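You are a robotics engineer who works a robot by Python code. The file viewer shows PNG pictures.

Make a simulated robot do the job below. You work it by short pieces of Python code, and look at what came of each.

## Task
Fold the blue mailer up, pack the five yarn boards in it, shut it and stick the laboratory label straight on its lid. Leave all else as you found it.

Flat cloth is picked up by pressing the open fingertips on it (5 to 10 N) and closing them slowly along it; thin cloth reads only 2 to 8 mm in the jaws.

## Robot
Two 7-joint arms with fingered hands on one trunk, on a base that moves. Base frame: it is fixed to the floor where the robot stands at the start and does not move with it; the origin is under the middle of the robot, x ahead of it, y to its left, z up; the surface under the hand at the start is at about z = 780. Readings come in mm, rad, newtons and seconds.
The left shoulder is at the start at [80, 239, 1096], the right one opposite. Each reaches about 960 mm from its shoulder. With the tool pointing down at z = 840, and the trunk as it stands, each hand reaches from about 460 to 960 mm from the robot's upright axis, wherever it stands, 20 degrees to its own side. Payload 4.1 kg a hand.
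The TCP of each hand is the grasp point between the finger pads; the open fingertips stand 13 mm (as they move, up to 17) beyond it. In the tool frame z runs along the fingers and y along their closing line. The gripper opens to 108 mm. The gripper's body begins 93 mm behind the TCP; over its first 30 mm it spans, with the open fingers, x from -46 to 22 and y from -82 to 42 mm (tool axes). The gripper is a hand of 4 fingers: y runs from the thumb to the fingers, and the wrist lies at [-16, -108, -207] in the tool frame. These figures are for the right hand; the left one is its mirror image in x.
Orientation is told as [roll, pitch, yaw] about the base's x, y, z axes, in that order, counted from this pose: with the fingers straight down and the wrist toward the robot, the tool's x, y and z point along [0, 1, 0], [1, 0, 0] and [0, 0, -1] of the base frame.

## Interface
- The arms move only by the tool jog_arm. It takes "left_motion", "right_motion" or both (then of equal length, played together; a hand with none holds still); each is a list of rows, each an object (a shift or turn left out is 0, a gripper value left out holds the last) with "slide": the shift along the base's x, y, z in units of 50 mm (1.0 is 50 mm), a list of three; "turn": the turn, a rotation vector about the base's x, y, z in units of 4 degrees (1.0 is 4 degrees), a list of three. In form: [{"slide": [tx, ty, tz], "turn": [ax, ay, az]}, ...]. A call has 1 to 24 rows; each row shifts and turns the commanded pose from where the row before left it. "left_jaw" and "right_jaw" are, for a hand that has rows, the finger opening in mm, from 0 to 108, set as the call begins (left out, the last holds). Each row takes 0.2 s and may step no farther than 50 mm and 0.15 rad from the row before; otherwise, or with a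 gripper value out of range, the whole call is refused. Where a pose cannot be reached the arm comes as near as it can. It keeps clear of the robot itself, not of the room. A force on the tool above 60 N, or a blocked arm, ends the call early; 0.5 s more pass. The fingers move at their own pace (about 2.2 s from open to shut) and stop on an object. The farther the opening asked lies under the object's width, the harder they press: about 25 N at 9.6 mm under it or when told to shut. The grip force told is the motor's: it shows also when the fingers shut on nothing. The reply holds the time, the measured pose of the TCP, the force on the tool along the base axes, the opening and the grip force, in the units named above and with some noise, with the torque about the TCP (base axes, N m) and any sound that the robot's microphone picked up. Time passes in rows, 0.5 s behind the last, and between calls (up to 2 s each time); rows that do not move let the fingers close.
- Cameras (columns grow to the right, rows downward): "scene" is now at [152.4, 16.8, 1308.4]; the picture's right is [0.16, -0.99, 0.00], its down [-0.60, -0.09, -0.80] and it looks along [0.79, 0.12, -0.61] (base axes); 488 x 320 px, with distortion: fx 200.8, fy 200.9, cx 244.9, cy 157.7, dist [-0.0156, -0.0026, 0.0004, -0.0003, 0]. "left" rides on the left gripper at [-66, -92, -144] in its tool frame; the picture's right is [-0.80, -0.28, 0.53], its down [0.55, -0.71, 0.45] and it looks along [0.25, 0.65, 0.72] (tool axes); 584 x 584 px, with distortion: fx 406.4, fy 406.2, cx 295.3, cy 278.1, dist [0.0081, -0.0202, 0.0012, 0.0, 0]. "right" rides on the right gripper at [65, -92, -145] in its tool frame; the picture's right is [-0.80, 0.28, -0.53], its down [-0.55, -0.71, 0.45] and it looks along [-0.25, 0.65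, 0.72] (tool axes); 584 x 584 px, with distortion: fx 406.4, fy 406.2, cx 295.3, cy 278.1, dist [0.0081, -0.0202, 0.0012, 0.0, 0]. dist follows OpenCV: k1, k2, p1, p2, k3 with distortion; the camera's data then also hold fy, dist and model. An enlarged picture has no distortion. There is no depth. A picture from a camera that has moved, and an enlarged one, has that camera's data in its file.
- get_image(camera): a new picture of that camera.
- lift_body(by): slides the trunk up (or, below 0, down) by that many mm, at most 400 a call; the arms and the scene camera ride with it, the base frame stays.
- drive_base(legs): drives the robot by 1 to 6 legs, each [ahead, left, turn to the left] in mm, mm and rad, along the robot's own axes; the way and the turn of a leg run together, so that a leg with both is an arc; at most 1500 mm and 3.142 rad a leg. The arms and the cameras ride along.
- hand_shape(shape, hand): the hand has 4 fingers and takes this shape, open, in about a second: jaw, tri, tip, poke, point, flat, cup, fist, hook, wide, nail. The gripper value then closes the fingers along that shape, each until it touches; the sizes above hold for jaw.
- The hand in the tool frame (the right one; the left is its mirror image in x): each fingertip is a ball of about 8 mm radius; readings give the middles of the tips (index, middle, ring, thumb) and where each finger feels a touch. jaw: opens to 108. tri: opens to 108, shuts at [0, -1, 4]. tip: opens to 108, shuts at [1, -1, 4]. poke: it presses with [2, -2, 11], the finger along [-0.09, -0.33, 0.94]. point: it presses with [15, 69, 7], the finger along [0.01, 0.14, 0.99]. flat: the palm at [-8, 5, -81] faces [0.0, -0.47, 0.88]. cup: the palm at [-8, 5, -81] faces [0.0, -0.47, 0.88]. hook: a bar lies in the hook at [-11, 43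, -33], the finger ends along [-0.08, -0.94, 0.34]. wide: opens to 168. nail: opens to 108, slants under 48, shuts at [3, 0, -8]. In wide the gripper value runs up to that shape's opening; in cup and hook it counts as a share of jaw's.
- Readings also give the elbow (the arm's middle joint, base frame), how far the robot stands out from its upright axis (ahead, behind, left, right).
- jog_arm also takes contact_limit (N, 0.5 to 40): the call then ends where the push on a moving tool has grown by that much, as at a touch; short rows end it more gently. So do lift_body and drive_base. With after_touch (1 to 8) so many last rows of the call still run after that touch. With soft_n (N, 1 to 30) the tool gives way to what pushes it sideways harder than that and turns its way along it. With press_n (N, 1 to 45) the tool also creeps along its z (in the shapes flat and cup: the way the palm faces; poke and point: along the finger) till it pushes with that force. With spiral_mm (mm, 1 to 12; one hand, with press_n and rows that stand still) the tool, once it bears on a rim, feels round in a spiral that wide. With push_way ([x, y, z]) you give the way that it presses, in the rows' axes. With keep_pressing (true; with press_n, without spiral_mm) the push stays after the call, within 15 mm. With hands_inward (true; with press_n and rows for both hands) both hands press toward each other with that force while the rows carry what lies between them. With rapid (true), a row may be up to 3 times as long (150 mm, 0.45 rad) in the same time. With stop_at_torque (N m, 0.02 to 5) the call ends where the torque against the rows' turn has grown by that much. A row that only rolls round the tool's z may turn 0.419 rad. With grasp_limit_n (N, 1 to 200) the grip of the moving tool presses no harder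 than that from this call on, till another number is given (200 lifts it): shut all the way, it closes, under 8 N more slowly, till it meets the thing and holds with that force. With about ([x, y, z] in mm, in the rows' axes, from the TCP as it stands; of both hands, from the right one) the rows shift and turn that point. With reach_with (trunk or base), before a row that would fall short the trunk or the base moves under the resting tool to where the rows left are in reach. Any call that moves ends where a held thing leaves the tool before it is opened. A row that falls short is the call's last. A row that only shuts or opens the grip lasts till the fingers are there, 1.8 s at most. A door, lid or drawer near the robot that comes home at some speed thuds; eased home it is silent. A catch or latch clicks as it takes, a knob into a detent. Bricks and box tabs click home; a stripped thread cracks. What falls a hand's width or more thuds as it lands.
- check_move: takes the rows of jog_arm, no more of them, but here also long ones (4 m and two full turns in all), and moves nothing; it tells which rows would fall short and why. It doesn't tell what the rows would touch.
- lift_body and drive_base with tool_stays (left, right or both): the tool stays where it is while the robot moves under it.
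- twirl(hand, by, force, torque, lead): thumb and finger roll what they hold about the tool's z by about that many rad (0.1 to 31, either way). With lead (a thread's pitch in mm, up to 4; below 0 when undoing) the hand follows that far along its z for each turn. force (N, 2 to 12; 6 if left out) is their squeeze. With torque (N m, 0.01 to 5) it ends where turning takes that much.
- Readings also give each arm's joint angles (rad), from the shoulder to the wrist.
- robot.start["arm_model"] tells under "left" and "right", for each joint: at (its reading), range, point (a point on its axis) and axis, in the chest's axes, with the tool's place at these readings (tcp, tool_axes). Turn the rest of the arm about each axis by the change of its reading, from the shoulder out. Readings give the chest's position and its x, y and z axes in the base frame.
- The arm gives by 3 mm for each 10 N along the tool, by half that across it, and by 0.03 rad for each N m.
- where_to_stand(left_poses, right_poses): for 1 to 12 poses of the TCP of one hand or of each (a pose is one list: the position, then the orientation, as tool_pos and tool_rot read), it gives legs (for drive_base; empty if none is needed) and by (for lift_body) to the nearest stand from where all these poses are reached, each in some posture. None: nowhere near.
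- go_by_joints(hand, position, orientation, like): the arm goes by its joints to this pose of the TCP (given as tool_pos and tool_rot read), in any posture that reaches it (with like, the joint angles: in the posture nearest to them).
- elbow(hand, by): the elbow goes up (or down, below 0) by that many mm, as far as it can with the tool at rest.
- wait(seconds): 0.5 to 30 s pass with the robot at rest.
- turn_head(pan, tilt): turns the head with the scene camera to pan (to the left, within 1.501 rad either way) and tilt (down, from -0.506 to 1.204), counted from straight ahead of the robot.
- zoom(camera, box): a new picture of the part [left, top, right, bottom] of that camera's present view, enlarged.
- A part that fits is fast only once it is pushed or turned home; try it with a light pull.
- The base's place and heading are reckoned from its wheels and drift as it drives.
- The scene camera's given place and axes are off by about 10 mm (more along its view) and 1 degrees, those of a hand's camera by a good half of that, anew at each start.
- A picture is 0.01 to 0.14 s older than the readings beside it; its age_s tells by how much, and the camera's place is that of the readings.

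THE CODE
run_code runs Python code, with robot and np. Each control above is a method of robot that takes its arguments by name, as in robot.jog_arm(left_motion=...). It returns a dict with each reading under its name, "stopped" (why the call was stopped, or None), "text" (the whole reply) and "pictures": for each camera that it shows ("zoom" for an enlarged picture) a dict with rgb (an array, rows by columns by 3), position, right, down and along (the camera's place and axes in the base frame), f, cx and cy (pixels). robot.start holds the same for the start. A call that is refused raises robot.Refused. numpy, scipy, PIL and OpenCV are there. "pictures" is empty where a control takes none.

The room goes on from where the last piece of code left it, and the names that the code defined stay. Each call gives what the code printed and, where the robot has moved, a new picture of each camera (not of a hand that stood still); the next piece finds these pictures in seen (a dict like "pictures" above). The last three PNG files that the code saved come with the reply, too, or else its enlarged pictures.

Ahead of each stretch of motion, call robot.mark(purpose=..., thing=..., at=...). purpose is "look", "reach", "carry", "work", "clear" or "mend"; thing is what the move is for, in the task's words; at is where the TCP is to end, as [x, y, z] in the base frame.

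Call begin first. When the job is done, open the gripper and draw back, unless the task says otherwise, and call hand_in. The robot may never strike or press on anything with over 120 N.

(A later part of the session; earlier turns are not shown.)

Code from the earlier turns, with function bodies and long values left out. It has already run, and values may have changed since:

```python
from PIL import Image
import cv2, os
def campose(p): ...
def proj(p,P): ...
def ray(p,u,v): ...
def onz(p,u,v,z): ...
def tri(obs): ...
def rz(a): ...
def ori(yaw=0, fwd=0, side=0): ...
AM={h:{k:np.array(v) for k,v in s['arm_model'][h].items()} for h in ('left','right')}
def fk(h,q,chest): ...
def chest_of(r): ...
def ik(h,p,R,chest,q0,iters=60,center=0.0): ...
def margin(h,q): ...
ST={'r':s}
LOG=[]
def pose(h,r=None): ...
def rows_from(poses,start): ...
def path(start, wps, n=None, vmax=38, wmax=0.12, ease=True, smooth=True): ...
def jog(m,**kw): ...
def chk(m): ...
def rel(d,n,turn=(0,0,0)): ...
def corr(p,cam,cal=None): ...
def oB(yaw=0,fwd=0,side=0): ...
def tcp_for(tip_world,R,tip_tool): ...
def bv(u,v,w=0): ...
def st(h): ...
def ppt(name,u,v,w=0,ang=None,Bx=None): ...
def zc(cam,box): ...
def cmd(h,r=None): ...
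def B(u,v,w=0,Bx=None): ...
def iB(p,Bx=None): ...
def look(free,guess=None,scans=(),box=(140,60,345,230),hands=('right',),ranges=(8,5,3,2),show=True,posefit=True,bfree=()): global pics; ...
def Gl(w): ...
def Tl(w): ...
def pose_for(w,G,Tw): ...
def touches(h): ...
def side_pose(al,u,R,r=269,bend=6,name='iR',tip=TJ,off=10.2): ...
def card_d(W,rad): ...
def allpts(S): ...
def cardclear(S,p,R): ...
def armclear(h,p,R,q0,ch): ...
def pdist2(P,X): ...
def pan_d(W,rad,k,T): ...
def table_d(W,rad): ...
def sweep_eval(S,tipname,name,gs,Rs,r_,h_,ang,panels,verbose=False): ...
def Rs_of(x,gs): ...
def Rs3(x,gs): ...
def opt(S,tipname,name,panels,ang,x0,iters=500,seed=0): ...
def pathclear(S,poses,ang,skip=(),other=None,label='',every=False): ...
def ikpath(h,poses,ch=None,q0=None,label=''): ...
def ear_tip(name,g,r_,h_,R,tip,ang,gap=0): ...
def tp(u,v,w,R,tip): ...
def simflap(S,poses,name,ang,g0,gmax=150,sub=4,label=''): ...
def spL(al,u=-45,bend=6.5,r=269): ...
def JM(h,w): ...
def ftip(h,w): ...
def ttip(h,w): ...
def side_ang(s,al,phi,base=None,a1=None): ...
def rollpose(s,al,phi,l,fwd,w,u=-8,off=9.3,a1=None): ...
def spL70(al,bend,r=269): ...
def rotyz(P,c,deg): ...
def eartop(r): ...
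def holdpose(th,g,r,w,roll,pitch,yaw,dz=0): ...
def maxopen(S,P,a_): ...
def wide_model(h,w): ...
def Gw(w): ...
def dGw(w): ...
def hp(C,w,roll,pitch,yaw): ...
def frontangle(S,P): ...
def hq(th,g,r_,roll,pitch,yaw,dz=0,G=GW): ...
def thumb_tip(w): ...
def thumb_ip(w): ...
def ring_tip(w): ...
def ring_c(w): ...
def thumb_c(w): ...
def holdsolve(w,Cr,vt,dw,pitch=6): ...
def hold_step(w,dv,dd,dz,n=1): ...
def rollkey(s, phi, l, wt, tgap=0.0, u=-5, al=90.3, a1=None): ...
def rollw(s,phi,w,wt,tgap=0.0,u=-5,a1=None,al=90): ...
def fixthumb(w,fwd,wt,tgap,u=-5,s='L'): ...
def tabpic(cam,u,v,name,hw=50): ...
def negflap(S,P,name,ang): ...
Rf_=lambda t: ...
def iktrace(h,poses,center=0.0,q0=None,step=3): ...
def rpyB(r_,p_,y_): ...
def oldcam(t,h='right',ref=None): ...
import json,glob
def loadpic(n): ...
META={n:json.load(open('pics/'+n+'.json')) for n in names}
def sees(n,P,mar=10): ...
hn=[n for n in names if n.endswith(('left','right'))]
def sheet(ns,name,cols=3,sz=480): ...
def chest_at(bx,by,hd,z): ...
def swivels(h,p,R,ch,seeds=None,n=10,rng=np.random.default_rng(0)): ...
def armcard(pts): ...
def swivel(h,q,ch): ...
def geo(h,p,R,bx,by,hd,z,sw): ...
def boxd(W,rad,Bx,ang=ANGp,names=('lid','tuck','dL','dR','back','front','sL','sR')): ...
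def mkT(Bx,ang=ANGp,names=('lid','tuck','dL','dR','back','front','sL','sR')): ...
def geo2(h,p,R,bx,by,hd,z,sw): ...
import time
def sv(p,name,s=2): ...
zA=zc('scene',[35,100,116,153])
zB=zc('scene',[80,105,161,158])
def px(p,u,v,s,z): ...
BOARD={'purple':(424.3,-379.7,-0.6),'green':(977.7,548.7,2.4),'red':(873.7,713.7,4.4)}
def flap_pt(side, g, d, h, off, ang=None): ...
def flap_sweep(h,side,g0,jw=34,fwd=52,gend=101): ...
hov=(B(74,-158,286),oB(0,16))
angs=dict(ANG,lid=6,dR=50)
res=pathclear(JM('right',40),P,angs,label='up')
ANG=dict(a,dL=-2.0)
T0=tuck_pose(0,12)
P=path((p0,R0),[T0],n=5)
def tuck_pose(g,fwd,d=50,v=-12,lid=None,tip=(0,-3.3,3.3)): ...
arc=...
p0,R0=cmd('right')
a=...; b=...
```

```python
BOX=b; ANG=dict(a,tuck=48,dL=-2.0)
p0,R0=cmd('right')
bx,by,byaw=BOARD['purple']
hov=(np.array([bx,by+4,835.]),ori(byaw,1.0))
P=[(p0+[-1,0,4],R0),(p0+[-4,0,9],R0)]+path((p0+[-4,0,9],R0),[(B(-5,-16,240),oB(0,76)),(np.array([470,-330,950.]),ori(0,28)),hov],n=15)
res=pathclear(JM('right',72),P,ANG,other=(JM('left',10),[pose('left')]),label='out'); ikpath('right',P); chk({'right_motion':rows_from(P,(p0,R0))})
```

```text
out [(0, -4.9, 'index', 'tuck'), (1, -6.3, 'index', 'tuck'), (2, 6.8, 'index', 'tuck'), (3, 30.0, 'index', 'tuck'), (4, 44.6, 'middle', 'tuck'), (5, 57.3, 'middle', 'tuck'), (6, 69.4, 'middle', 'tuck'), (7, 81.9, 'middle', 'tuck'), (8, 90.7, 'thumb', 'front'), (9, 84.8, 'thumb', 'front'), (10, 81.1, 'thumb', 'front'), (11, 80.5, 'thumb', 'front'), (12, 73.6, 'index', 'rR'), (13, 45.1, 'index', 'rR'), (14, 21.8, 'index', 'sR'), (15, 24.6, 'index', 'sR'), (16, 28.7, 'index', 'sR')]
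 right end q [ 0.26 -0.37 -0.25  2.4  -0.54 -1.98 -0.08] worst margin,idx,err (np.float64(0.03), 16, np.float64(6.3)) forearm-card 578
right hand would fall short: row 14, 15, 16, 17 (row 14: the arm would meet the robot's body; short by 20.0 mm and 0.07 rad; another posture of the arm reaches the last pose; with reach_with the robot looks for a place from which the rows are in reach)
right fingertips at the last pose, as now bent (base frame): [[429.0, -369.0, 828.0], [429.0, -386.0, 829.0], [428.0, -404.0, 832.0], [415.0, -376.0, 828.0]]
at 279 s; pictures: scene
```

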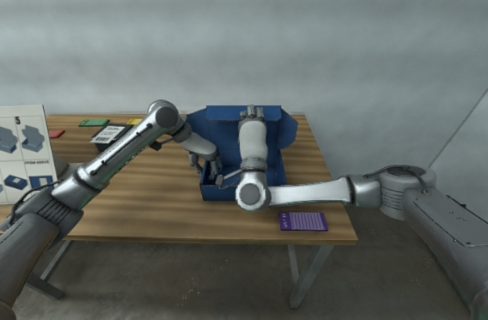

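```python
ANG=dict(ANG,tuck=103.2,dL=-3.5)
swL=flap_sweep('left','L',-1,gend=99)
for p,R in swL: print(iB(p).round(0))
pm,Rm=pose('left'); p0=pm-[0,0,9]+[0,0.6,0]; R0=Rm
appr=[(B(-1,124,96),oB(-92,3)),(B(26,210,126),oB(-90,38)),(B(112,224,120),oB(-90,52))]
P1=[(pm+[0,0,-2],R0),(pm+[0,0,3],R0)]+path((pm+[0,0,3],R0),appr+[swL[0]],n=12); P2=path(swL[0],swL[1:],n=10,ease=False)
S=JM('left',34)
res=pathclear(S,P1,ANG,label='appr',other=(JM('right',2),[pose('right')]))
simflap(S,[swL[0]]+P2,'dL',ANG,-3.5)
_=pathclear(S,P2,ANG,skip=('dL',),label='sweep',other=(JM('right',2),[pose('right')]))
iktrace('left',P1+P2); ikpath('left',P1+P2)
chk({'left_motion':rows_from(P1+P2,(p0,R0))})
```

```text
[121. 186. 117.]
[104. 185. 118.]
[ 79. 175. 120.]
[ 66. 164. 121.]
[ 55. 152. 121.]
[ 48. 137. 121.]
appr [(0, 8.9, 'index', 'iL'), (1, 8.9, 'index', 'iL'), (2, 9.7, 'index', 'iL'), (3, 6.1, 'palm', 'tuck'), (4, 9.2, 'palm', 'tuck'), (5, 25.5, 'ring', 'tuck'), (6, 42.3, 'middle', 'rL'), (7, 46.6, 'ring', 'dL'), (8, 40.2, 'ring', 'dL'), (9, 29.4, 'ring', 'dL'), (10, 14.8, 'ring', 'dL'), (11, 18.3, 'index', 'dL'), (12, 6.0, 'index', 'dL'), (13, 2.1, 'index', 'dL')]

   (1, 7.0, 'index', 0.4, [247.0, 181.0], -12)
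   (2, 20.5, 'index', 0.2, [236.0, 170.0], -11)
   (3, 36.0, 'index', 0.1, [218.0, 161.0], -10)
   (4, 47.5, 'index', 0.3, [218.0, 160.0], -10)
   (5, 57.0, 'index', 0.4, [218.0, 159.0], -10)
   (6, 65.5, 'index', 0.0, [218.0, 159.0], -10)
   (7, 74.0, 'index', 0.3, [218.0, 159.0], -10)
   (8, 82.0, 'index', 0.4, [218.0, 160.0], -10)
   (9, 89.5, 'index', 0.1, [218.0, 160.0], -10)
   (10, 97.5, 'index', 0.1, [218.0, 161.0], -10)
sweep [(0, 45.8, 'index', 'lid'), (1, 42.8, 'index', 'lid'), (2, 36.5, 'middle', 'lid'), (3, 32.3, 'middle', 'lid'), (4, 29.2, 'middle', 'lid'), (5, 27.0, 'middle', 'lid'), (6, 24.8, 'ring', 'lid'), (7, 21.4, 'ring', 'lid'), (8, 17.9, 'ring', 'lid'), (9, 14.5, 'ring', 'lid')]
0 [ 0.85  0.69 -0.57  1.75  1.51 -1.54 -0.69] 0.0 [332. 199. 929.]
3 [ 0.88  0.73 -0.47  1.77  1.62 -1.55 -0.62] 0.0 [337. 208. 947.]
6 [ 0.76  0.76 -0.24  1.67  1.85 -1.5  -0.81] 0.0 [305. 234. 927.]
9 [ 0.73  0.72 -0.07  1.37  2.07 -1.56 -1.05] 0.0 [300. 229. 912.]
12 [ 1.06  0.57 -0.03  0.58  2.04 -1.76 -1.42] 0.0 [385. 151. 987.]
15 [ 0.86  0.59 -0.04  1.01  2.1  -1.58 -1.24] 0.0 [343. 176. 923.]
18 [ 0.68  0.61 -0.04  1.38  2.07 -1.34 -1.09] 0.0 [295. 200. 877.]
21 [ 0.56  0.62 -0.06  1.61  1.98 -1.12 -0.96] 0.0 [260. 212. 852.]
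23 [ 0.51  0.63 -0.09  1.74  1.88 -0.99 -0.87] 0.0 [243. 216. 840.]
 left end q [ 0.5   0.54  0.    1.75  1.79 -1.08 -0.84] worst margin,idx,err (np.float64(0.26), 11, np.float64(0.0)) forearm-card 93
every row is in reach
left fingertips at the last pose, as now bent (base frame): [[621.0, -88.0, 913.0], [639.0, -80.0, 913.0], [654.0, -72.0, 913.0], [624.0, -72.0, 899.0]]
at 279 s; pictures: scene
```

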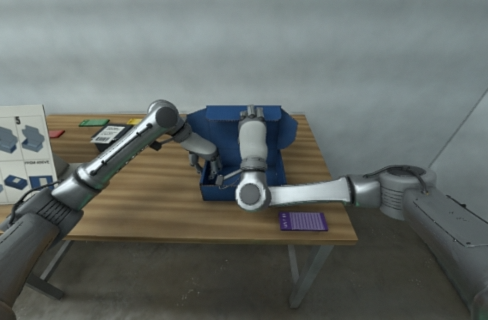

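```python
appr=[(B(-20,124,96),oB(-92,3)),(B(22,210,126),oB(-89,38)),(B(112,224,120),oB(-87,52))]
swL[0]=(swL[0][0]+bv(1,0,0),swL[0][1])
P1=[(pm+[0,0,-2],R0),(pm+[0,0,3],R0)]+path((pm+[0,0,3],R0),appr+[swL[0]],n=12); P2=path(swL[0],swL[1:],n=10,ease=False)
res=pathclear(S,P1,ANG,label='appr',other=(JM('right',2),[pose('right')]))
assert min(c[0][0] for c in res[:-2])>7
robot.mark(purpose='work',thing='left dust flap of the blue mailer',at=P2[-1][0].tolist())
r=jog({'left_motion':rows_from(P1+P2,(p0,R0))},left_jaw=34)
st('left'); touches('left')
a,b=look(['lid','tuck','dL','dR'],guess={'dL':98},box=(150,55,345,215),hands=('left',))
```

```text
appr [(0, 8.9, 'index', 'iL'), (1, 8.9, 'index', 'iL'), (2, 9.6, 'index', 'iL'), (3, 15.7, 'index', 'iL'), (4, 19.0, 'palm', 'tuck'), (5, 30.6, 'index', 'rL'), (6, 42.2, 'index', 'rL'), (7, 56.5, 'ring', 'dL'), (8, 45.9, 'ring', 'dL'), (9, 30.7, 'ring', 'dL'), (10, 15.4, 'middle', 'dL'), (11, 17.9, 'index', 'dL'), (12, 6.8, 'index', 'dL'), (13, 3.1, 'index', 'dL')]
t 284.4 stopped: None
  left pos [625.2, -70.6, 904.2] rpy [ -0.6 -51.7 -69.6] F [0.3, 3.1, -1.8] T [-0.05, 0.03, -0.02] w 34.4 g 0.1
  right pos [626.0, -225.8, 1011.5] rpy [  9.2 -86.9  -9.6] F [-0.6, -2.5, 7.0] T [-0.01, -0.17, 0.09] w 0.0 g 25.1
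  > left_touch: [[-12.8, 25.5, 13.4], -, -, -]
  > right_touch: [[8.1, -1.4, 5.0], [-8.8, -1.3, 4.7], [-27.6, -2.3, 1.9], [0.4, -5.4, 1.0]]
  > left joints allow a turn about the tool's z of: [2.618, -3.142]
   left tips(box) [[44.7, 120.7, 139.3], [43.3, 154.1, 101.0]] tool [[-8.5, 25.0, 3.7], [2.1, -24.7, 2.4]]
  touches(box) left [[43.4, 111.8, 133.7], None, None, None]
fit c [ 577.3 -217.6] yaw 4.5 {} {'lid': 2.8, 'tuck': 104.1, 'dL': 97.3, 'dR': 47.5} inl lid:3/10 tuck:128/143 dR:79/118 back:5/6 beL:2/23 sL:25/31 iL:6/21 floor:13/30 beR:2/19 sR:5/19 iR:30/41 front:19/21 feL:1/8 feR:2/10 dL:15/29
at 284 s; pictures: scene, left, z2.png, z3.png
```

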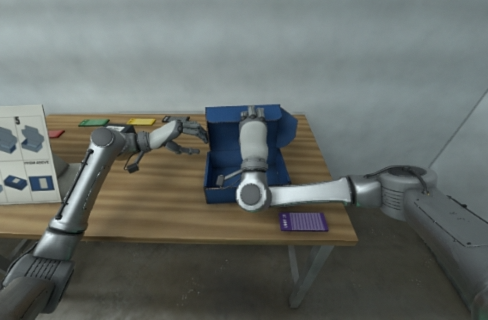

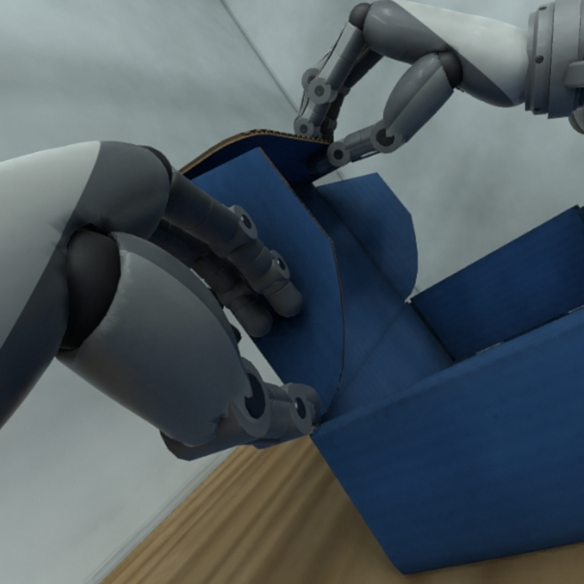

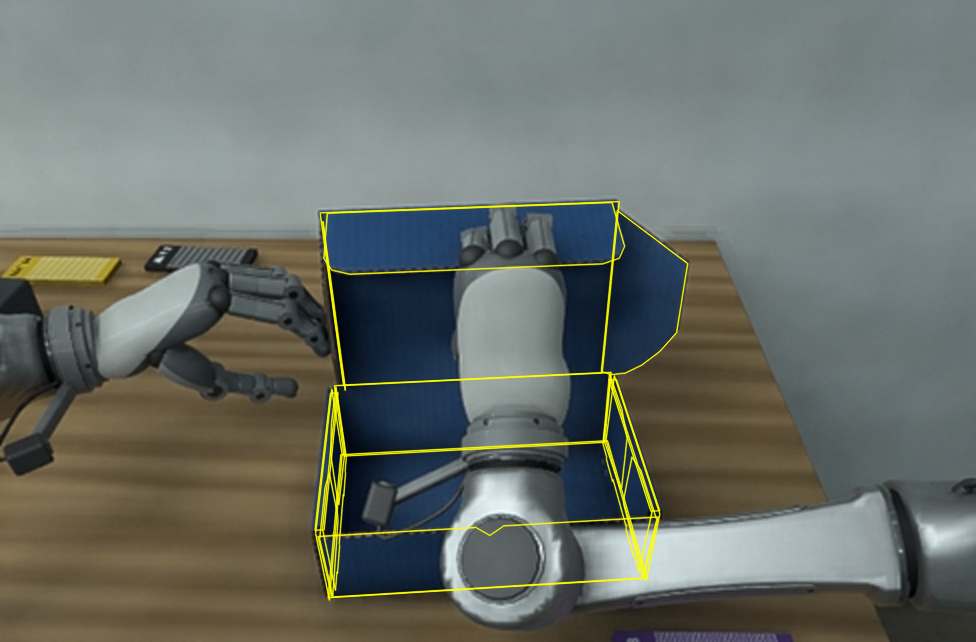

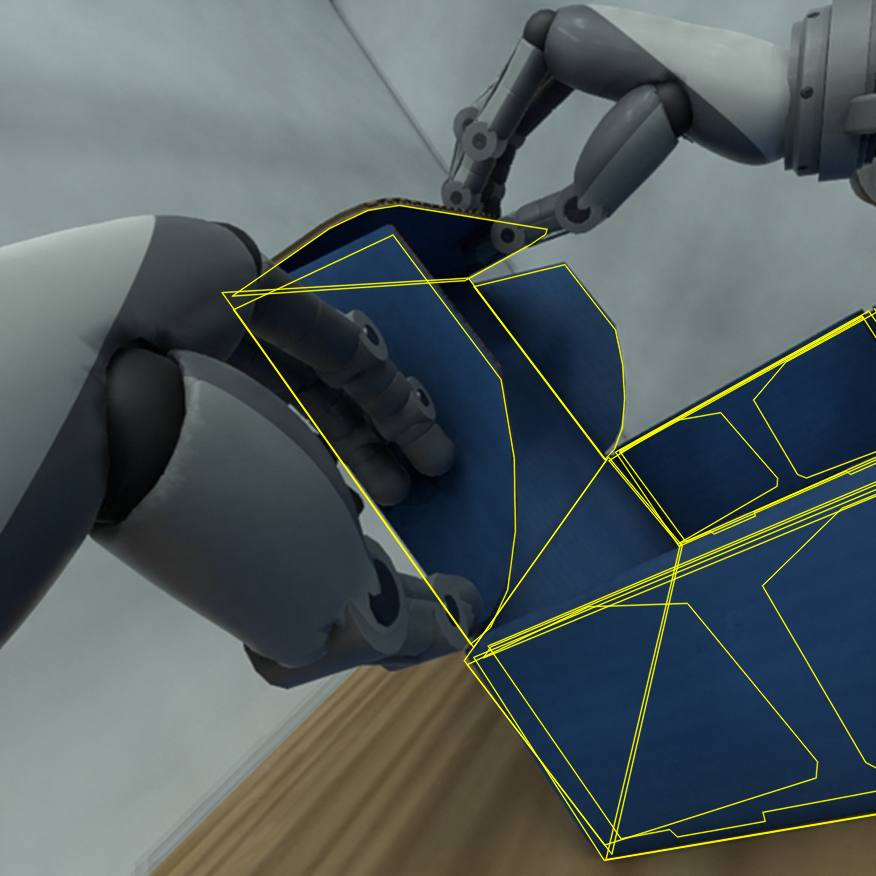

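```python
BOX=b; ANG=dict(a)
for L in LOG[-9:]:
    print(L['clock'],[np.round(swivel(h,np.array(L[h+'_joint angles']),chest_of(L))).tolist() for h in ('left','right')],np.round(L['left_joint angles'],2),np.round(L['right_joint angles'],2),L['chest position'])
zY=zc('scene',[120,100,201,153]); sv(zY,'t1.png',3)
```

```text
258.9 [[55.0, 553.0, 236.0], [68.0, 543.0, 242.0]] [ 0.87  0.71 -0.55  1.78  1.54 -1.56 -0.64] [ 0.98  0.79 -0.78  1.83  1.57 -1.34 -0.5 ] [-151.5, -38.6, 1091.4]
261.2 [[55.0, 554.0, 236.0], [68.0, 543.0, 242.0]] [ 0.87  0.71 -0.55  1.78  1.53 -1.56 -0.64] [ 0.98  0.79 -0.78  1.83  1.57 -1.34 -0.51] [-35.5, -226.2, 1092.4]
262.9 [[55.0, 557.0, 234.0], [68.0, 547.0, 240.0]] [ 0.85  0.7  -0.56  1.77  1.51 -1.54 -0.67] [ 0.96  0.78 -0.79  1.81  1.55 -1.32 -0.52] [-37.9, -227.2, 1091.0]
268.2 [[55.0, 556.0, 234.0], [54.0, 548.0, 238.0]] [ 0.85  0.7  -0.56  1.77  1.51 -1.54 -0.67] [ 0.57  0.77 -0.32  1.79  2.   -0.73 -0.89] [-37.9, -228.5, 1091.2]
271.5 [[55.0, 556.0, 235.0], [57.0, 467.0, 277.0]] [ 0.85  0.7  -0.56  1.78  1.51 -1.54 -0.67] [ 1.18  0.75 -0.68  2.04  0.64 -1.78  1.11] [-37.4, -228.0, 1091.4]
273.1 [[55.0, 556.0, 235.0], [59.0, 539.0, 242.0]] [ 0.85  0.7  -0.56  1.78  1.51 -1.54 -0.67] [ 1.38  0.46 -0.82  1.76  0.61 -1.82  1.2 ] [-37.0, -225.8, 1090.3]
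275.8 [[55.0, 556.0, 235.0], [59.0, 539.0, 242.0]] [ 0.85  0.7  -0.56  1.78  1.51 -1.54 -0.67] [ 1.38  0.46 -0.82  1.76  0.61 -1.82  1.2 ] [-37.0, -225.7, 1090.3]
278.9 [[55.0, 556.0, 234.0], [81.0, 463.0, 272.0]] [ 0.85  0.7  -0.56  1.77  1.51 -1.54 -0.67] [ 1.1   0.53 -1.48  1.75 -1.03 -1.65  1.82] [-38.4, -226.0, 1090.1]
284.4 [[37.0, 556.0, 234.0], [81.0, 463.0, 272.0]] [ 0.5   0.6  -0.04  1.76  1.85 -1.03 -0.84] [ 1.09  0.54 -1.48  1.75 -1.03 -1.65  1.83] [-36.7, -225.7, 1090.5]
at 284 s; pictures: t1.png
```

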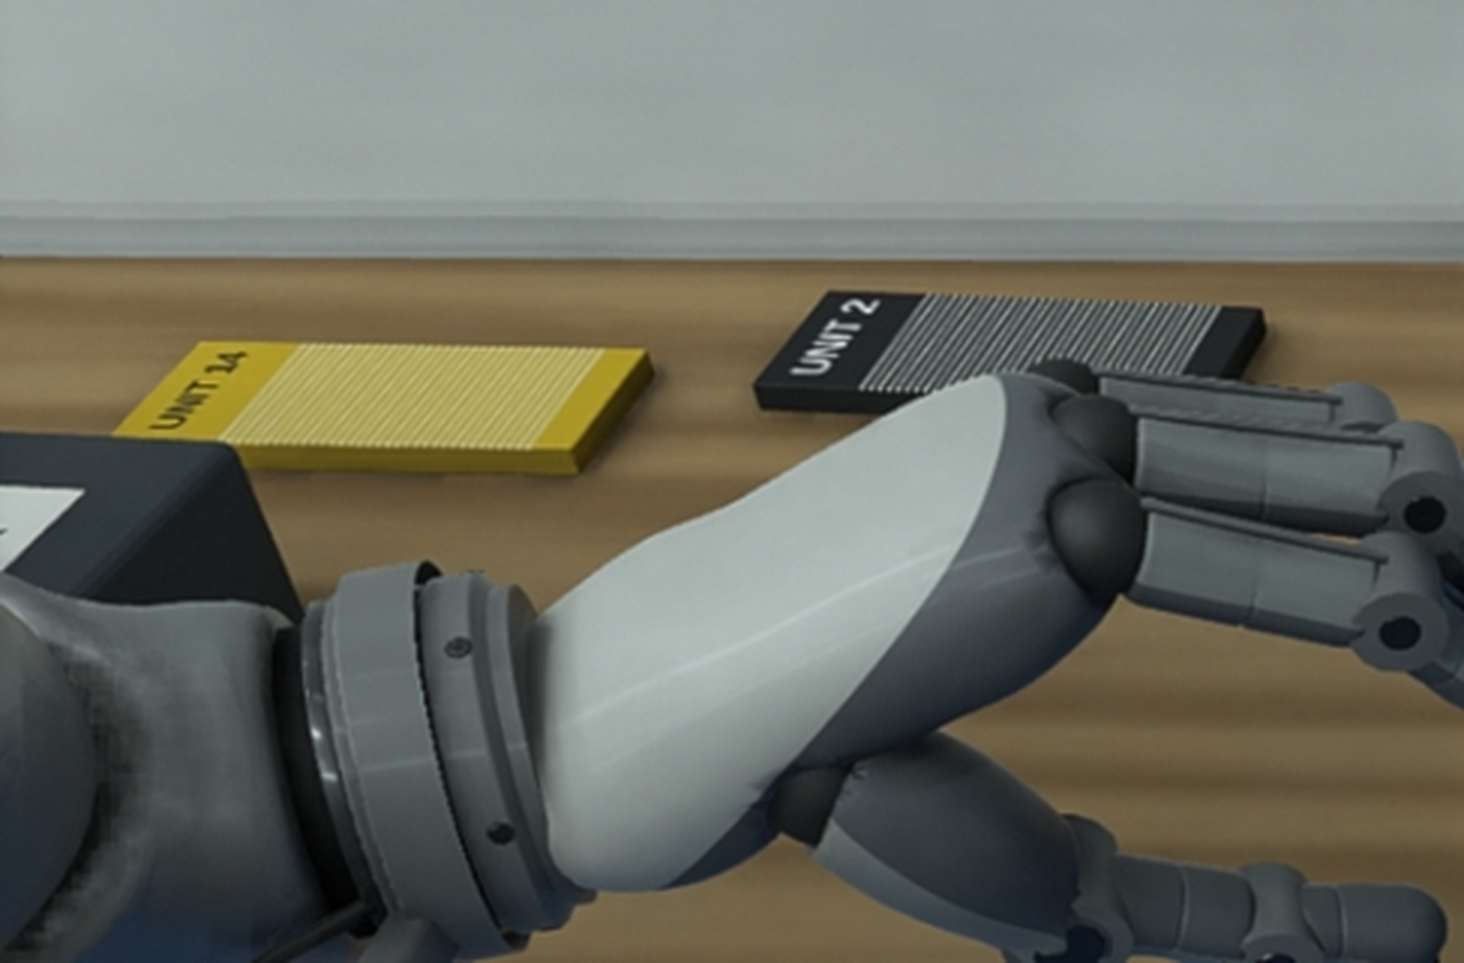

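```python
Y=[px(zY,u,v,3,788) for u,v in [(198,341),(650,349),(577,450)]]; K=[px(zY,u,v,3,788) for u,v in [(830,291),(1263,308),(753,386)]]
print(np.round(Y,1).tolist(),np.round(K,1).tolist())
def cen(a,b_,sign=1):
    e=(b_-a)[:2]; e/=np.linalg.norm(e); n=np.array([e[1],-e[0]])  # toward the robot
    c=(a+b_)[:2]/2+n*27.1; return (round(c[0],1),round(c[1],1),round(float(np.degrees(np.arctan2(e[0],-e[1]))),1))
BOARD['yellow']=cen(Y[0],Y[1]); BOARD['black']=cen(K[0],K[1]); print(BOARD)
ANGp=dict(ANG,dL=44,dR=47.5,tuck=48,lid=2)
def disp_d(W,rad):
    L=(W-[812,335,814])@rz(-4); return np.linalg.norm(np.maximum(np.abs(L)-[85,66,36],0),axis=1)-rad
def simarm(h,seq,q0,Sh=None,Bx=None,ang=None,label='',step=1,quiet=False):
    # seq: list of (p,R,chest)
    Bx=Bx or BOX; T=mkT(Bx,ang or ANGp); q=np.array(q0,float); A=allpts(Sh or JM(h,70)); w={}; out=[]
    for i,(p,R,ch) in enumerate(seq):
        q,e,er,pts=ik(h,p,R,ch,q)
        P=np.r_[np.linspace(pts[3],pts[5],10),np.linspace(pts[2],pts[3],6)]; rad=np.r_[[48]*10,[62]*6]; W=A[:,:3]@R.T+p
        c={'card':card_d(P,rad).min(),'box':min(pan_d(P,rad,k,T[k]).min() for k in T),'table':table_d(P,rad).min(),'hcard':card_d(W,A[:,3]).min(),'hbox':min(pan_d(W,A[:,3],k,T[k]).min() for k in T),'hdisp':min(disp_d(W,A[:,3]).min(),disp_d(P,rad).min()),'wall':1078-max((W[:,0]+A[:,3]).max(),(P[:,0]+rad).max()),'marg':margin(h,q)*100,'err':-e}
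        for k,v in c.items():
            if k not in w or v<w[k][0]: w[k]=(round(float(v)),i)
        out.append(q.copy())
    if not quiet: print(label,'q',q.round(2),'sw',np.round(swivel(h,q,ch)[:2]),'elb',pts[3].round(0),w)
    return q
def withch(P,ch): return [(p,R,ch) for p,R in P]
ch0=chest_of(ST['r']); qR=np.array(ST['r']['right_joint angles'])
p0,R0=cmd('right')
def brd(nm,z,dy=4): x,y,yw=BOARD[nm]; return (np.array([x,y,z])+rz(yw)@np.array([0,dy,0.]),ori(yw,1.0))
for lift in (150,210):
    ch1=(ch0[0]+[0,0,lift],ch0[1])
    P=path((p0,R0),[(B(-15,-16,240),oB(0,72))],n=5); q=simarm('right',withch(P,ch0),qR,label='out')
    s=(P[-1][0]+[0,0,lift],P[-1][1])
    P=path(s,[(np.array([450,-350,950.]),ori(0,20)),brd('purple',835),brd('purple',793)],n=20); q=simarm('right',withch(P,ch1),q,label='to purple')
    P=path(P[-1],[brd('purple',880),(B(-12,0,120),oB(0,0)),(B(-6,0,13),oB(0,0))],n=16); q=simarm('right',withch(P,ch1),q,label='to box')
```

```text
[[1011.2, 373.9, 788.0], [1006.1, 242.8, 788.0], [951.0, 243.3, 788.0]] [[1039.9, 202.1, 788.0], [1029.3, 73.6, 788.0], [985.3, 206.6, 788.0]]
{'purple': (424.3, -379.7, -0.6), 'green': (977.7, 548.7, 2.4), 'red': (873.7, 713.7, 4.4), 'yellow': (np.float64(981.6), np.float64(309.4), -2.2), 'black': (np.float64(1007.6), np.float64(140.1), -4.7)}
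out q [ 1.07  0.61 -1.43  2.12 -0.79 -1.67  1.62] sw [ 77. 366.] elb [ 379. -599.  961.] {'card': (587, 0), 'box': (64, 0), 'table': (96, 0), 'hcard': (528, 0), 'hbox': (4, 0), 'hdisp': (500, 0), 'wall': (446, 0), 'marg': (34, 4), 'err': (0, 4)}
to purple q [ 0.48  0.82 -1.31  2.24 -0.01 -1.47  1.53] sw [ 67. 374.] elb [ 208. -712. 1001.] {'card': (681, 0), 'box': (190, 19), 'table': (179, 19), 'hcard': (615, 0), 'hbox': (25, 17), 'hdisp': (607, 0), 'wall': (495, 0), 'marg': (3, 9), 'err': (0, 19)}
to box q [ 0.82  0.42 -1.29  1.71  0.25 -1.36  1.41] sw [ 62. 534.] elb [ 332. -555. 1008.] {'card': (584, 15), 'box': (99, 15), 'table': (171, 15), 'hcard': (527, 15), 'hbox': (16, 15), 'hdisp': (482, 15), 'wall': (440, 15), 'marg': (7, 3), 'err': (0, 15)}
out q [ 1.07  0.61 -1.43  2.12 -0.79 -1.67  1.62] sw [ 77. 366.] elb [ 379. -599.  961.] {'card': (587, 0), 'box': (64, 0), 'table': (96, 0), 'hcard': (528, 0), 'hbox': (4, 0), 'hdisp': (500, 0), 'wall': (446, 0), 'marg': (34, 4), 'err': (0, 4)}
to purple q [ 0.56  0.82 -1.5   2.09 -0.08 -1.33  1.71] sw [ 76. 416.] elb [ 226. -709. 1072.] {'card': (695, 0), 'box': (190, 19), 'table': (179, 19), 'hcard': (629, 0), 'hbox': (26, 17), 'hdisp': (634, 0), 'wall': (494, 0), 'marg': (13, 8), 'err': (0, 19)}
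to box q [ 0.85  0.41 -1.45  1.57  0.23 -1.2   1.55] sw [ 69. 564.] elb [ 337. -549. 1072.] {'card': (584, 15), 'box': (99, 15), 'table': (174, 15), 'hcard': (527, 15), 'hbox': (16, 15), 'hdisp': (482, 15), 'wall': (440, 15), 'marg': (19, 3), 'err': (0, 15)}
at 284 s; pictures: none, as the robot has not moved
```

```python
lift=210; zc_=ch0[0][2]+lift
qB=q.copy()
HOV=(B(-38,30,135),oB(0,0))
Pout=path((B(-6,0,13),oB(0,0)),[(B(-14,0,105),oB(0,0)),HOV],n=6)
qH=simarm('right',withch(Pout,ch1),qB,label='hover')
def route(nm):
    w=[(np.array([545,20,925.]),ori(0,0))]
    if nm=='black': w+=[(np.array([760,95,915.]),ori(0,0)),(brd(nm,860)[0]-[35,5,0],brd(nm,860)[1]),brd(nm,820)]
    elif nm=='yellow': w+=[(np.array([780,150,925.]),ori(0,0)),(brd(nm,890)[0]-[15,25,0],brd(nm,860)[1]),brd(nm,825)]
    elif nm=='green': w+=[(np.array([800,150,930.]),ori(0,0)),(np.array([950,400,915.]),ori(0,0)),brd(nm,835)]
    else: w+=[(np.array([800,150,930.]),ori(0,0)),(np.array([925,430,915.]),ori(0,0)),brd(nm,840)]
    return w+[brd(nm,793)]
def trial(S2,quiet=False):
    b0=np.array([ch0[0][0],ch0[0][1],0.]); b1=np.array(S2[:3],float)
    seq=[(HOV[0],HOV[1],chest_at(*(b0+(b1-b0)*t),zc_+(S2[3]-zc_)*t)) for t in np.linspace(0,1,14)]
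    q=simarm('right',seq,qH,label='drive'); ch=seq[-1][2]
    for nm in ('black','yellow','green','red'):
        P=path(HOV,route(nm),n=24); q=simarm('right',withch(P,ch),q,label=nm)
        Pb=P[::-1]+[HOV]+Pout[::-1]+[(B(-6,0,13),oB(0,0))]; q=simarm('right',withch(Pb,ch),q,label='   back')
        q=simarm('right',withch(Pout,ch),q,quiet=True)
for S2 in [(160,300,68,1300)]:
    print(S2); trial(S2)
```

```text
hover q [ 0.96  0.44 -1.37  1.9   0.36 -1.52  1.56] sw [ 68. 493.] elb [ 366. -549. 1113.] {'card': (587, 0), 'box': (118, 0), 'table': (194, 0), 'hcard': (529, 5), 'hbox': (17, 0), 'hdisp': (472, 5), 'wall': (440, 0), 'marg': (48, 5), 'err': (0, 5)}
(160, 300, 68, 1300)
drive q [-0.45  0.06  2.36  1.92  0.96 -1.93 -0.88] sw [ 12. 511.] elb [362.  81. 966.] {'card': (205, 11), 'box': (35, 11), 'table': (103, 12), 'hcard': (529, 0), 'hbox': (48, 0), 'hdisp': (221, 11), 'wall': (314, 10), 'marg': (3, 11), 'err': (-46, 11)}
black q [ 0.33  0.4   1.65  1.38 -0.12 -1.14 -0.38] sw [-30. 589.] elb [616. 325. 980.] {'card': (-25, 19), 'box': (126, 9), 'table': (74, 8), 'hcard': (187, 15), 'hbox': (10, 3), 'hdisp': (88, 23), 'wall': (6, 23), 'marg': (3, 10), 'err': (-33, 8)}
   back q [-0.43  0.07  2.23  1.57  0.87 -1.61 -1.09] sw [ 14. 591.] elb [375.  85. 963.] {'card': (-25, 3), 'box': (90, 31), 'table': (74, 15), 'hcard': (187, 8), 'hbox': (10, 20), 'hdisp': (88, 0), 'wall': (6, 1), 'marg': (3, 18), 'err': (-33, 15)}
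yellow q [ 0.61  0.19  1.64  1.5  -0.39 -1.05 -0.35] sw [-46. 551.] elb [ 571.  456. 1000.] {'card': (-45, 23), 'box': (127, 8), 'table': (75, 7), 'hcard': (126, 15), 'hbox': (8, 3), 'hdisp': (24, 22), 'wall': (31, 22), 'marg': (3, 10), 'err': (-41, 8)}
   back q [-0.43  0.07  2.24  1.57  0.87 -1.61 -1.09] sw [ 14. 591.] elb [375.  85. 963.] {'card': (-45, 0), 'box': (90, 31), 'table': (75, 16), 'hcard': (126, 8), 'hbox': (8, 20), 'hdisp': (24, 0), 'wall': (31, 0), 'marg': (3, 18), 'err': (-41, 15)}
green q [ 0.73  0.07  1.34  1.19 -0.75 -0.89  0.18] sw [-48. 602.] elb [ 534.  517. 1025.] {'card': (-43, 23), 'box': (125, 7), 'table': (74, 6), 'hcard': (118, 13), 'hbox': (13, 3), 'hdisp': (55, 17), 'wall': (35, 23), 'marg': (3, 8), 'err': (-40, 6)}
   back q [-0.43  0.07  2.24  1.57  0.87 -1.61 -1.09] sw [ 14. 591.] elb [375.  85. 963.] {'card': (-43, 0), 'box': (90, 31), 'table': (74, 17), 'hcard': (118, 10), 'hbox': (13, 20), 'hdisp': (55, 6), 'wall': (35, 2), 'marg': (3, 19), 'err': (-40, 17)}
red q [ 0.83 -0.13  1.22  1.06 -1.1  -0.85  0.61] sw [-53. 620.] elb [ 461.  562. 1044.] {'card': (-48, 22), 'box': (125, 6), 'table': (74, 5), 'hcard': (56, 22), 'hbox': (8, 2), 'hdisp': (57, 15), 'wall': (87, 15), 'marg': (3, 7), 'err': (-39, 5)}
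   back q [-0.43  0.07  2.24  1.57  0.87 -1.61 -1.09] sw [ 14. 591.] elb [375.  85. 963.] {'card': (-48, 1), 'box': (90, 31), 'table': (74, 18), 'hcard': (56, 2), 'hbox': (8, 21), 'hdisp': (57, 8), 'wall': (87, 8), 'marg': (3, 20), 'err': (-39, 18)}
at 284 s; pictures: none, as the robot has not moved
```

```python
def camname(n):
    j=META[n]
    if not n.endswith('zoom'): return n.split('_')[1]
    return None
X=np.array([645,375,1042.])
def crop(n,X,hw=40,sz=360,cam=None):
    p=corr(loadpic(n),cam or camname(n)); uv=proj(p,X)[0]; x0,y0=int(uv[0]-hw),int(uv[1]-hw)
    im=Image.fromarray(p['rgb']).crop((x0,y0,x0+2*hw,y0+2*hw)).resize((sz,sz),Image.BICUBIC); im=np.array(im); cv2.putText(im,n,(5,20),0,0.6,(255,255,0),2)
    return im,(p,x0,y0,sz/(2*hw))
def infront(n,X,mar=20):
    j=META[n]; C,R=campose(j); q_=(X-C)@R.T
    if q_[2]<50: return False
    u=j['f']*q_[0]/q_[2]+j['cx']; v=j['f']*q_[1]/q_[2]+j['cy']; W,H=(488,320) if 'scene' in n else (584,584)
    return mar<u<W-mar and mar<v<H-mar
c=[n for n in hn if infront(n,X)]; print([(n,np.round(META[n]['position']).astype(int).tolist()) for n in c])
```

```text
[('000_left', [439, 351, 1180]), ('001_left', [439, 351, 1180]), ('061_left', [409, 252, 1179]), ('079_left', [409, 252, 1179]), ('085_left', [409, 251, 1180]), ('1002_right', [413, -259, 945]), ('331_right', [540, -334, 866]), ('333_right', [540, -334, 866]), ('381_right', [385, -331, 831]), ('390_right', [380, -299, 826]), ('392_right', [380, -299, 826]), ('429_right', [412, -240, 985]), ('440_right', [321, -246, 963]), ('451_right', [323, -253, 931]), ('462_right', [323, -259, 901]), ('464_right', [323, -259, 901]), ('475_right', [317, -250, 941]), ('488_right', [229, -415, 827]), ('491_right', [229, -415, 827]), ('505_right', [258, -302, 970]), ('519_right',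 [260, -193, 973]), ('533_right', [296, -388, 1002]), ('535_right', [296, -388, 1002]), ('700_right', [250, -177, 938]), ('716_right', [256, -176, 931]), ('774_right', [285, -176, 936]), ('778_right', [285, -176, 936]), ('971_right', [434, -465, 861]), ('986_right', [424, -397, 906])]
at 284 s; pictures: none, as the robot has not moved
```

```python
ns=['000_left','079_left','533_right','505_right','440_right','986_right']
CR=[crop(n,X,hw=45,sz=450) for n in ns]
Image.fromarray(np.vstack([np.hstack([c[0] for c in CR[:3]]),np.hstack([c[0] for c in CR[3:]])])).save('t1.png')
sheet(['000_left','533_right'],'t2.png',cols=2,sz=730)
```

```text
at 284 s; pictures: t1.png, t2.png
```

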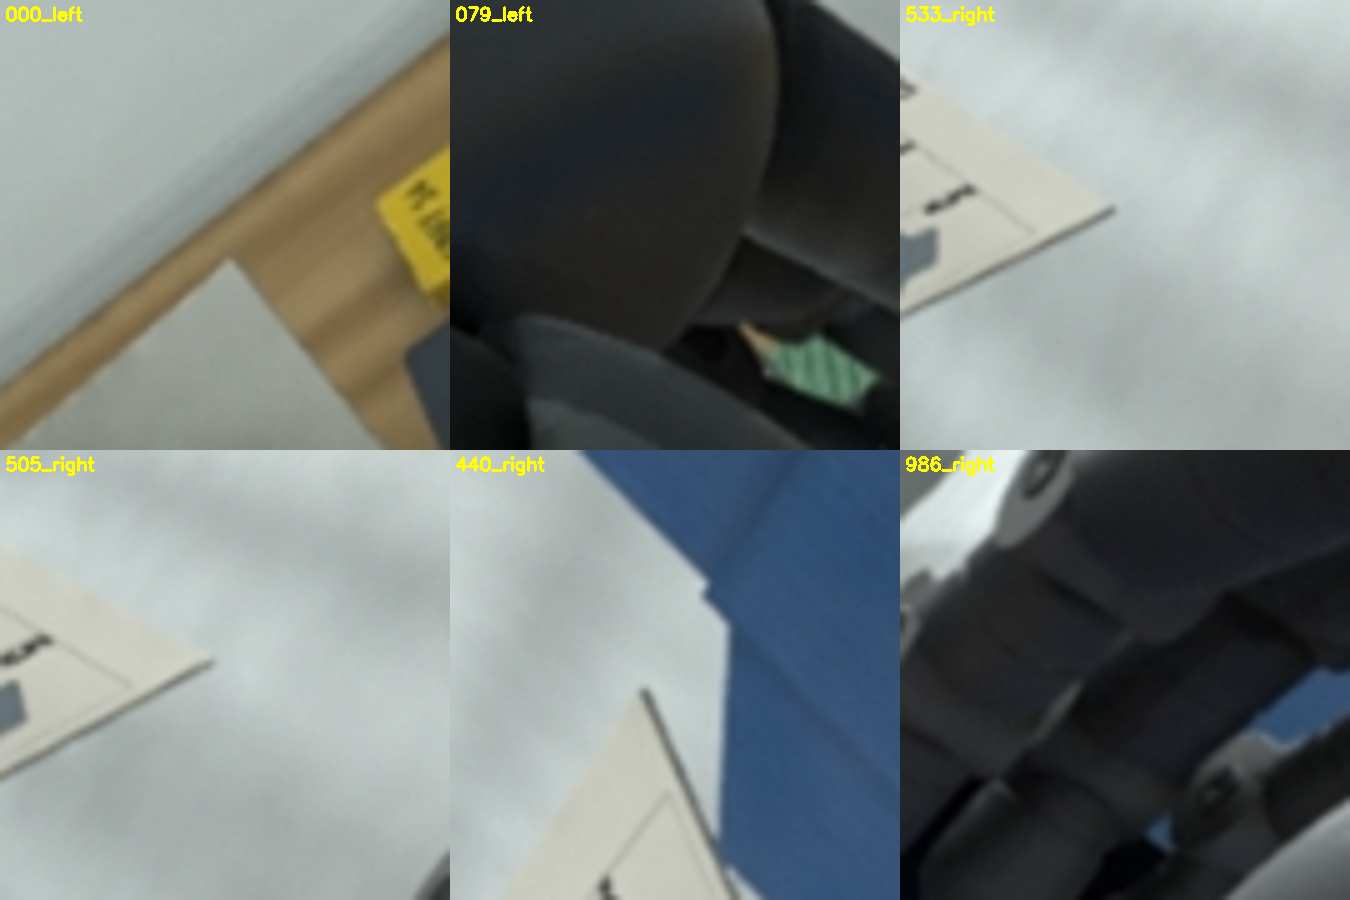

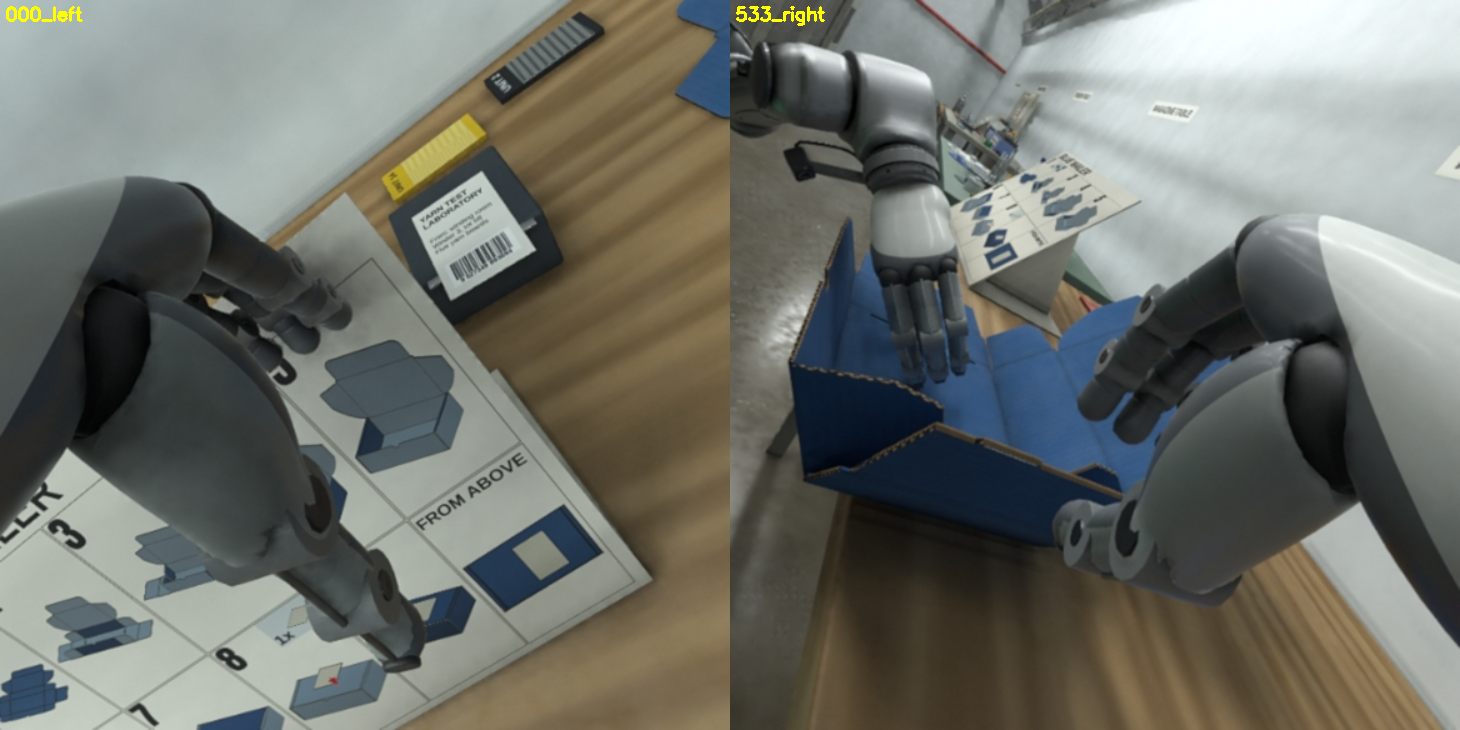

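```python
def ob(i,u,v):
    p,x0,y0,s=CR[i][1]; return (p,x0+(u%450+.5)/s-.5,y0+(v%450+.5)/s-.5)
obs=[ob(0,230,258),ob(2,1115,208),ob(3,214,661),ob(4,644,687),(zA,(140.5)/3-.5,99.5/3-.5)]
X,res=tri(obs); print(X.round(1),np.round(res,1))
p00=corr(loadpic('000_left'),'left'); s=730/584
print('card bottom right',onz(p00,653/s,580/s,785).round(1),'foot back',onz(p00,496/s,370/s,783).round(1))
p533=corr(loadpic('533_right'),'right')
C,d=ray(p533,(1068-730)/s,153/s); print('top left',(C+d*(X[2]-C[2])/d[2]).round(0),(C+d*(X[0]-C[0])/d[0]).round(0))
lab=[]
for (u,v),(u2,v2) in zip([(506,394),(810,406),(517,696),(178,677)],[(411,218),(483,171),(535,251),(450,301)]):
    Xl,res=tri([(zB,(u+.5)/3-.5,(v+.5)/3-.5),(p00,(u2+.5)/s-.5,(v2+.5)/s-.5)]); lab.append(Xl); print(Xl.round(1),np.round(res,1))
print([round(float(np.linalg.norm(lab[i]-lab[(i+1)%4])),1) for i in range(4)])
print('black from old left',[onz(p00,u/s,v/s,788).round(1).tolist() for u,v in [(485,81),(581,12),(606,28),(503,98)]])
```

```text
[ 635.8  374.7 1044.7] [1.1 1.7 0.9 1.7 2.8]
card bottom right [485.6 364.4 785. ] foot back [676.5 378.9 783. ]
top left [ 619.  833. 1045.] [ 636.  895. 1047.]
[828.2 366.5 853.7] [0.7 0.7]
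[819.5 289.2 855.1] [1. 1.]
[707.7 300.  852.3] [1.1 1.1]
[714.  376.  852.8] [1.1 1.1]
[77.8, 112.4, 76.3, 114.6]
black from old left [[1035.8, 203.1, 788.0], [1026.0, 75.3, 788.0], [971.0, 79.0, 788.0], [984.1, 204.9, 788.0]]
at 284 s; pictures: none, as the robot has not moved
```

```python
CARD=np.array([[488,364,780.],[488,810,780.],[640,810,1047.],[640,364,1047.]]); LAB=np.array(lab)
def disp_d(W,rad):
    L=(W-[785,328,817])@rz(-6); return np.linalg.norm(np.maximum(np.abs(L)-[78,64,37],0),axis=1)-rad
def setsw(h,q,p,R,ch,target):
    q=np.array(q,float); lo,hi=AM[h]['range'].T
    for it in range(200):
        s=swivel(h,q,ch)[0]
        if abs(s-target)<1.5: return q,True
        pp,RR,pts,axs=fk(h,q,ch); J=np.r_[np.cross(axs,pp-pts).T/300,axs.T]; n=np.linalg.svd(J)[2][-1]
        if (swivel(h,q+n*0.01,ch)[0]-s)*(target-s)<0: n=-n
        q2=q+n*0.05
        if (q2<lo+0.05).any() or (q2>hi-0.05).any(): return q,False
        q=ik(h,p,R,ch,q2,iters=5)[0]
    return q,False
def simarm2(h,seq,q0,T):
    q=np.array(q0,float); w=dict(card=1e3,box=1e3,marg=9,err=0); sws=[]
    for p,R,ch in seq:
        q,e,er,pts=ik(h,p,R,ch,q,iters=12)
        P=np.r_[np.linspace(pts[3],pts[5],10),np.linspace(pts[2],pts[3],6)]; rad=np.r_[[48]*10,[62]*6]
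        w['card']=min(w['card'],card_d(P,rad).min()); w['box']=min(w['box'],min(pan_d(P,rad,k,T[k]).min() for k in T)); w['marg']=min(w['marg'],margin(h,q)); w['err']=max(w['err'],e)
    return q,{k:round(float(v),2 if k=='marg' else None) for k,v in w.items()}
T=mkT(BOX,ANGp,names=('tuck','dL','lid')); t0=time.time()
b0=np.array([ch0[0][0],ch0[0][1],0.])
RT={nm:path(HOV,route(nm),n=14) for nm in ('black','red')}
for S2 in [(165,by,hd,z) for by in (270,370) for hd in (30,45,60) for z in (1200,1300)]:
    q,ok=setsw('right',qH,*HOV,ch1,100)
    b1=np.array(S2[:3],float); seq=[(HOV[0],HOV[1],chest_at(*(b0+(b1-b0)*t),zc_+(S2[3]-zc_)*t)) for t in np.linspace(0,1,12)]
    q,w=simarm2('right',seq,q,T); ch=seq[-1][2]; s_=swivel('right',q,ch)[0]
    o=[]
    for nm in RT:
        q2,w2=simarm2('right',withch(RT[nm],ch),q,T); o.append((nm,w2,np.round(swivel('right',q2,ch)[:2]).tolist()))
    print(S2,ok,'drive',w['marg'],w['err'],round(s_),o)
print(time.time()-t0)
```

```text
(165, 270, 30, 1200) True drive 0.03 26 161 [('black', {'card': 237, 'box': 82, 'marg': 0.03, 'err': 132}, [153.0, 517.0]), ('red', {'card': -39, 'box': 73, 'marg': 0.03, 'err': 50}, [-45.0, 728.0])]
(165, 270, 30, 1300) True drive 0.03 13 -178 [('black', {'card': 237, 'box': 113, 'marg': 0.03, 'err': 31}, [139.0, 624.0]), ('red', {'card': -1, 'box': 114, 'marg': 0.03, 'err': 66}, [144.0, 727.0])]
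(165, 270, 45, 1200) True drive 0.03 45 179 [('black', {'card': 237, 'box': 93, 'marg': 0.03, 'err': 79}, [164.0, 517.0]), ('red', {'card': 136, 'box': 98, 'marg': 0.03, 'err': 295}, [133.0, 478.0])]
(165, 270, 45, 1300) True drive 0.03 45 -143 [('black', {'card': 244, 'box': 131, 'marg': 0.03, 'err': 169}, [163.0, 500.0]), ('red', {'card': 171, 'box': 132, 'marg': 0.03, 'err': 357}, [142.0, 468.0])]
(165, 270, 60, 1200) True drive 0.03 106 -173 [('black', {'card': 237, 'box': 101, 'marg': 0.03, 'err': 93}, [149.0, 532.0]), ('red', {'card': -7, 'box': 109, 'marg': 0.03, 'err': 88}, [70.0, 623.0])]
(165, 270, 60, 1300) True drive 0.03 62 -131 [('black', {'card': 216, 'box': 136, 'marg': 0.03, 'err': 52}, [157.0, 578.0]), ('red', {'card': 15, 'box': 138, 'marg': 0.03, 'err': 47}, [71.0, 664.0])]
(165, 370, 30, 1200) True drive 0.03 43 158 [('black', {'card': 237, 'box': 133, 'marg': 0.03, 'err': 114}, [162.0, 531.0]), ('red', {'card': 131, 'box': 140, 'marg': 0.03, 'err': 334}, [129.0, 446.0])]
(165, 370, 30, 1300) True drive 0.03 38 175 [('black', {'card': 237, 'box': 133, 'marg': 0.03, 'err': 27}, [135.0, 626.0]), ('red', {'card': 25, 'box': 145, 'marg': 0.03, 'err': 22}, [107.0, 706.0])]
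(165, 370, 45, 1200) True drive 0.03 69 177 [('black', {'card': 237, 'box': 117, 'marg': 0.03, 'err': 59}, [131.0, 560.0]), ('red', {'card': -27, 'box': 123, 'marg': 0.03, 'err': 54}, [66.0, 608.0])]
(165, 370, 45, 1300) True drive 0.03 71 -144 [('black', {'card': 237, 'box': 133, 'marg': 0.03, 'err': 60}, [148.0, 603.0]), ('red', {'card': 62, 'box': 151, 'marg': 0.03, 'err': 56}, [103.0, 648.0])]
(165, 370, 60, 1200) True drive 0.03 141 -174 [('black', {'card': 205, 'box': 123, 'marg': 0.03, 'err': 125}, [153.0, 565.0]), ('red', {'card': -18, 'box': 131, 'marg': 0.03, 'err': 119}, [74.0, 554.0])]
(165, 370, 60, 1300) True drive 0.03 86 -131 [('black', {'card': 177, 'box': 151, 'marg': 0.03, 'err': 78}, [140.0, 603.0]), ('red', {'card': 71, 'box': 154, 'marg': 0.03, 'err': 74}, [90.0, 597.0])]
4.426287651062012
at 284 s; pictures: none, as the robot has not moved
```

```python
names=sorted((x[5:-5] for x in glob.glob('pics/*.json')),key=lambda n:int(n.split('_')[0]))
META={n:json.load(open('pics/'+n+'.json')) for n in names}
last=[n for n in names if int(n.split('_')[0])>1040 and n.endswith('left')]; print([(n,META[n]['position']) for n in last])
n_=[n for n in last if abs(META[n]['position'][0]-390)<25 and META[n]['position'][2]>975][0]
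pb=corr(loadpic(n_),'left')
Image.fromarray(pb['rgb']).crop((464,80,584,320)).resize((480,960),Image.BICUBIC).save('t1.png')
for uv,zs in [((563,215),(150,250,350)),((566,265),(20,60,120)),((570,125),(200,300,400)),((583,110),(200,300,400)),((583,288),(0,30))]:
    print(uv,[(onz(pb,*uv,z)[:2]-[-157.9,-40.8]).round(0).tolist() for z in zs])
ps=corr(seen['scene'],'scene')
print('right leg foot',onz(ps,294,308,0).round(0),'left foot',onz(ps,63,298,0).round(0))
```

```text
[('1047_left', [385.4, 185.4, 970.0]), ('1050_left', [402.0, 190.4, 985.9]), ('1053_left', [519.6, 1.1, 968.9]), ('1069_left', [519.6, 1.1, 968.9]), ('1080_left', [517.4, 2.7, 967.9]), ('1091_left', [518.7, 1.2, 967.5]), ('1095_left', [518.7, 1.7, 967.3]), ('1106_left', [518.6, 3.9, 967.3]), ('1108_left', [518.6, 3.9, 967.3]), ('1110_left', [518.6, 3.9, 967.3]), ('1121_left', [506.1, 65.2, 925.5])]
(563, 215) [[224.0, -151.0], [264.0, -104.0], [305.0, -58.0]]
(566, 265) [[252.0, -112.0], [265.0, -97.0], [284.0, -76.0]]
(570, 125) [[94.0, -279.0], [154.0, -213.0], [213.0, -147.0]]
(583, 110) [[54.0, -289.0], [119.0, -222.0], [184.0, -154.0]]
(583, 288) [[259.0, -57.0], [268.0, -49.0]]
right leg foot [ 399. -471.    0.] left foot [425. 801.   0.]
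at 284 s; pictures: t1.png
```

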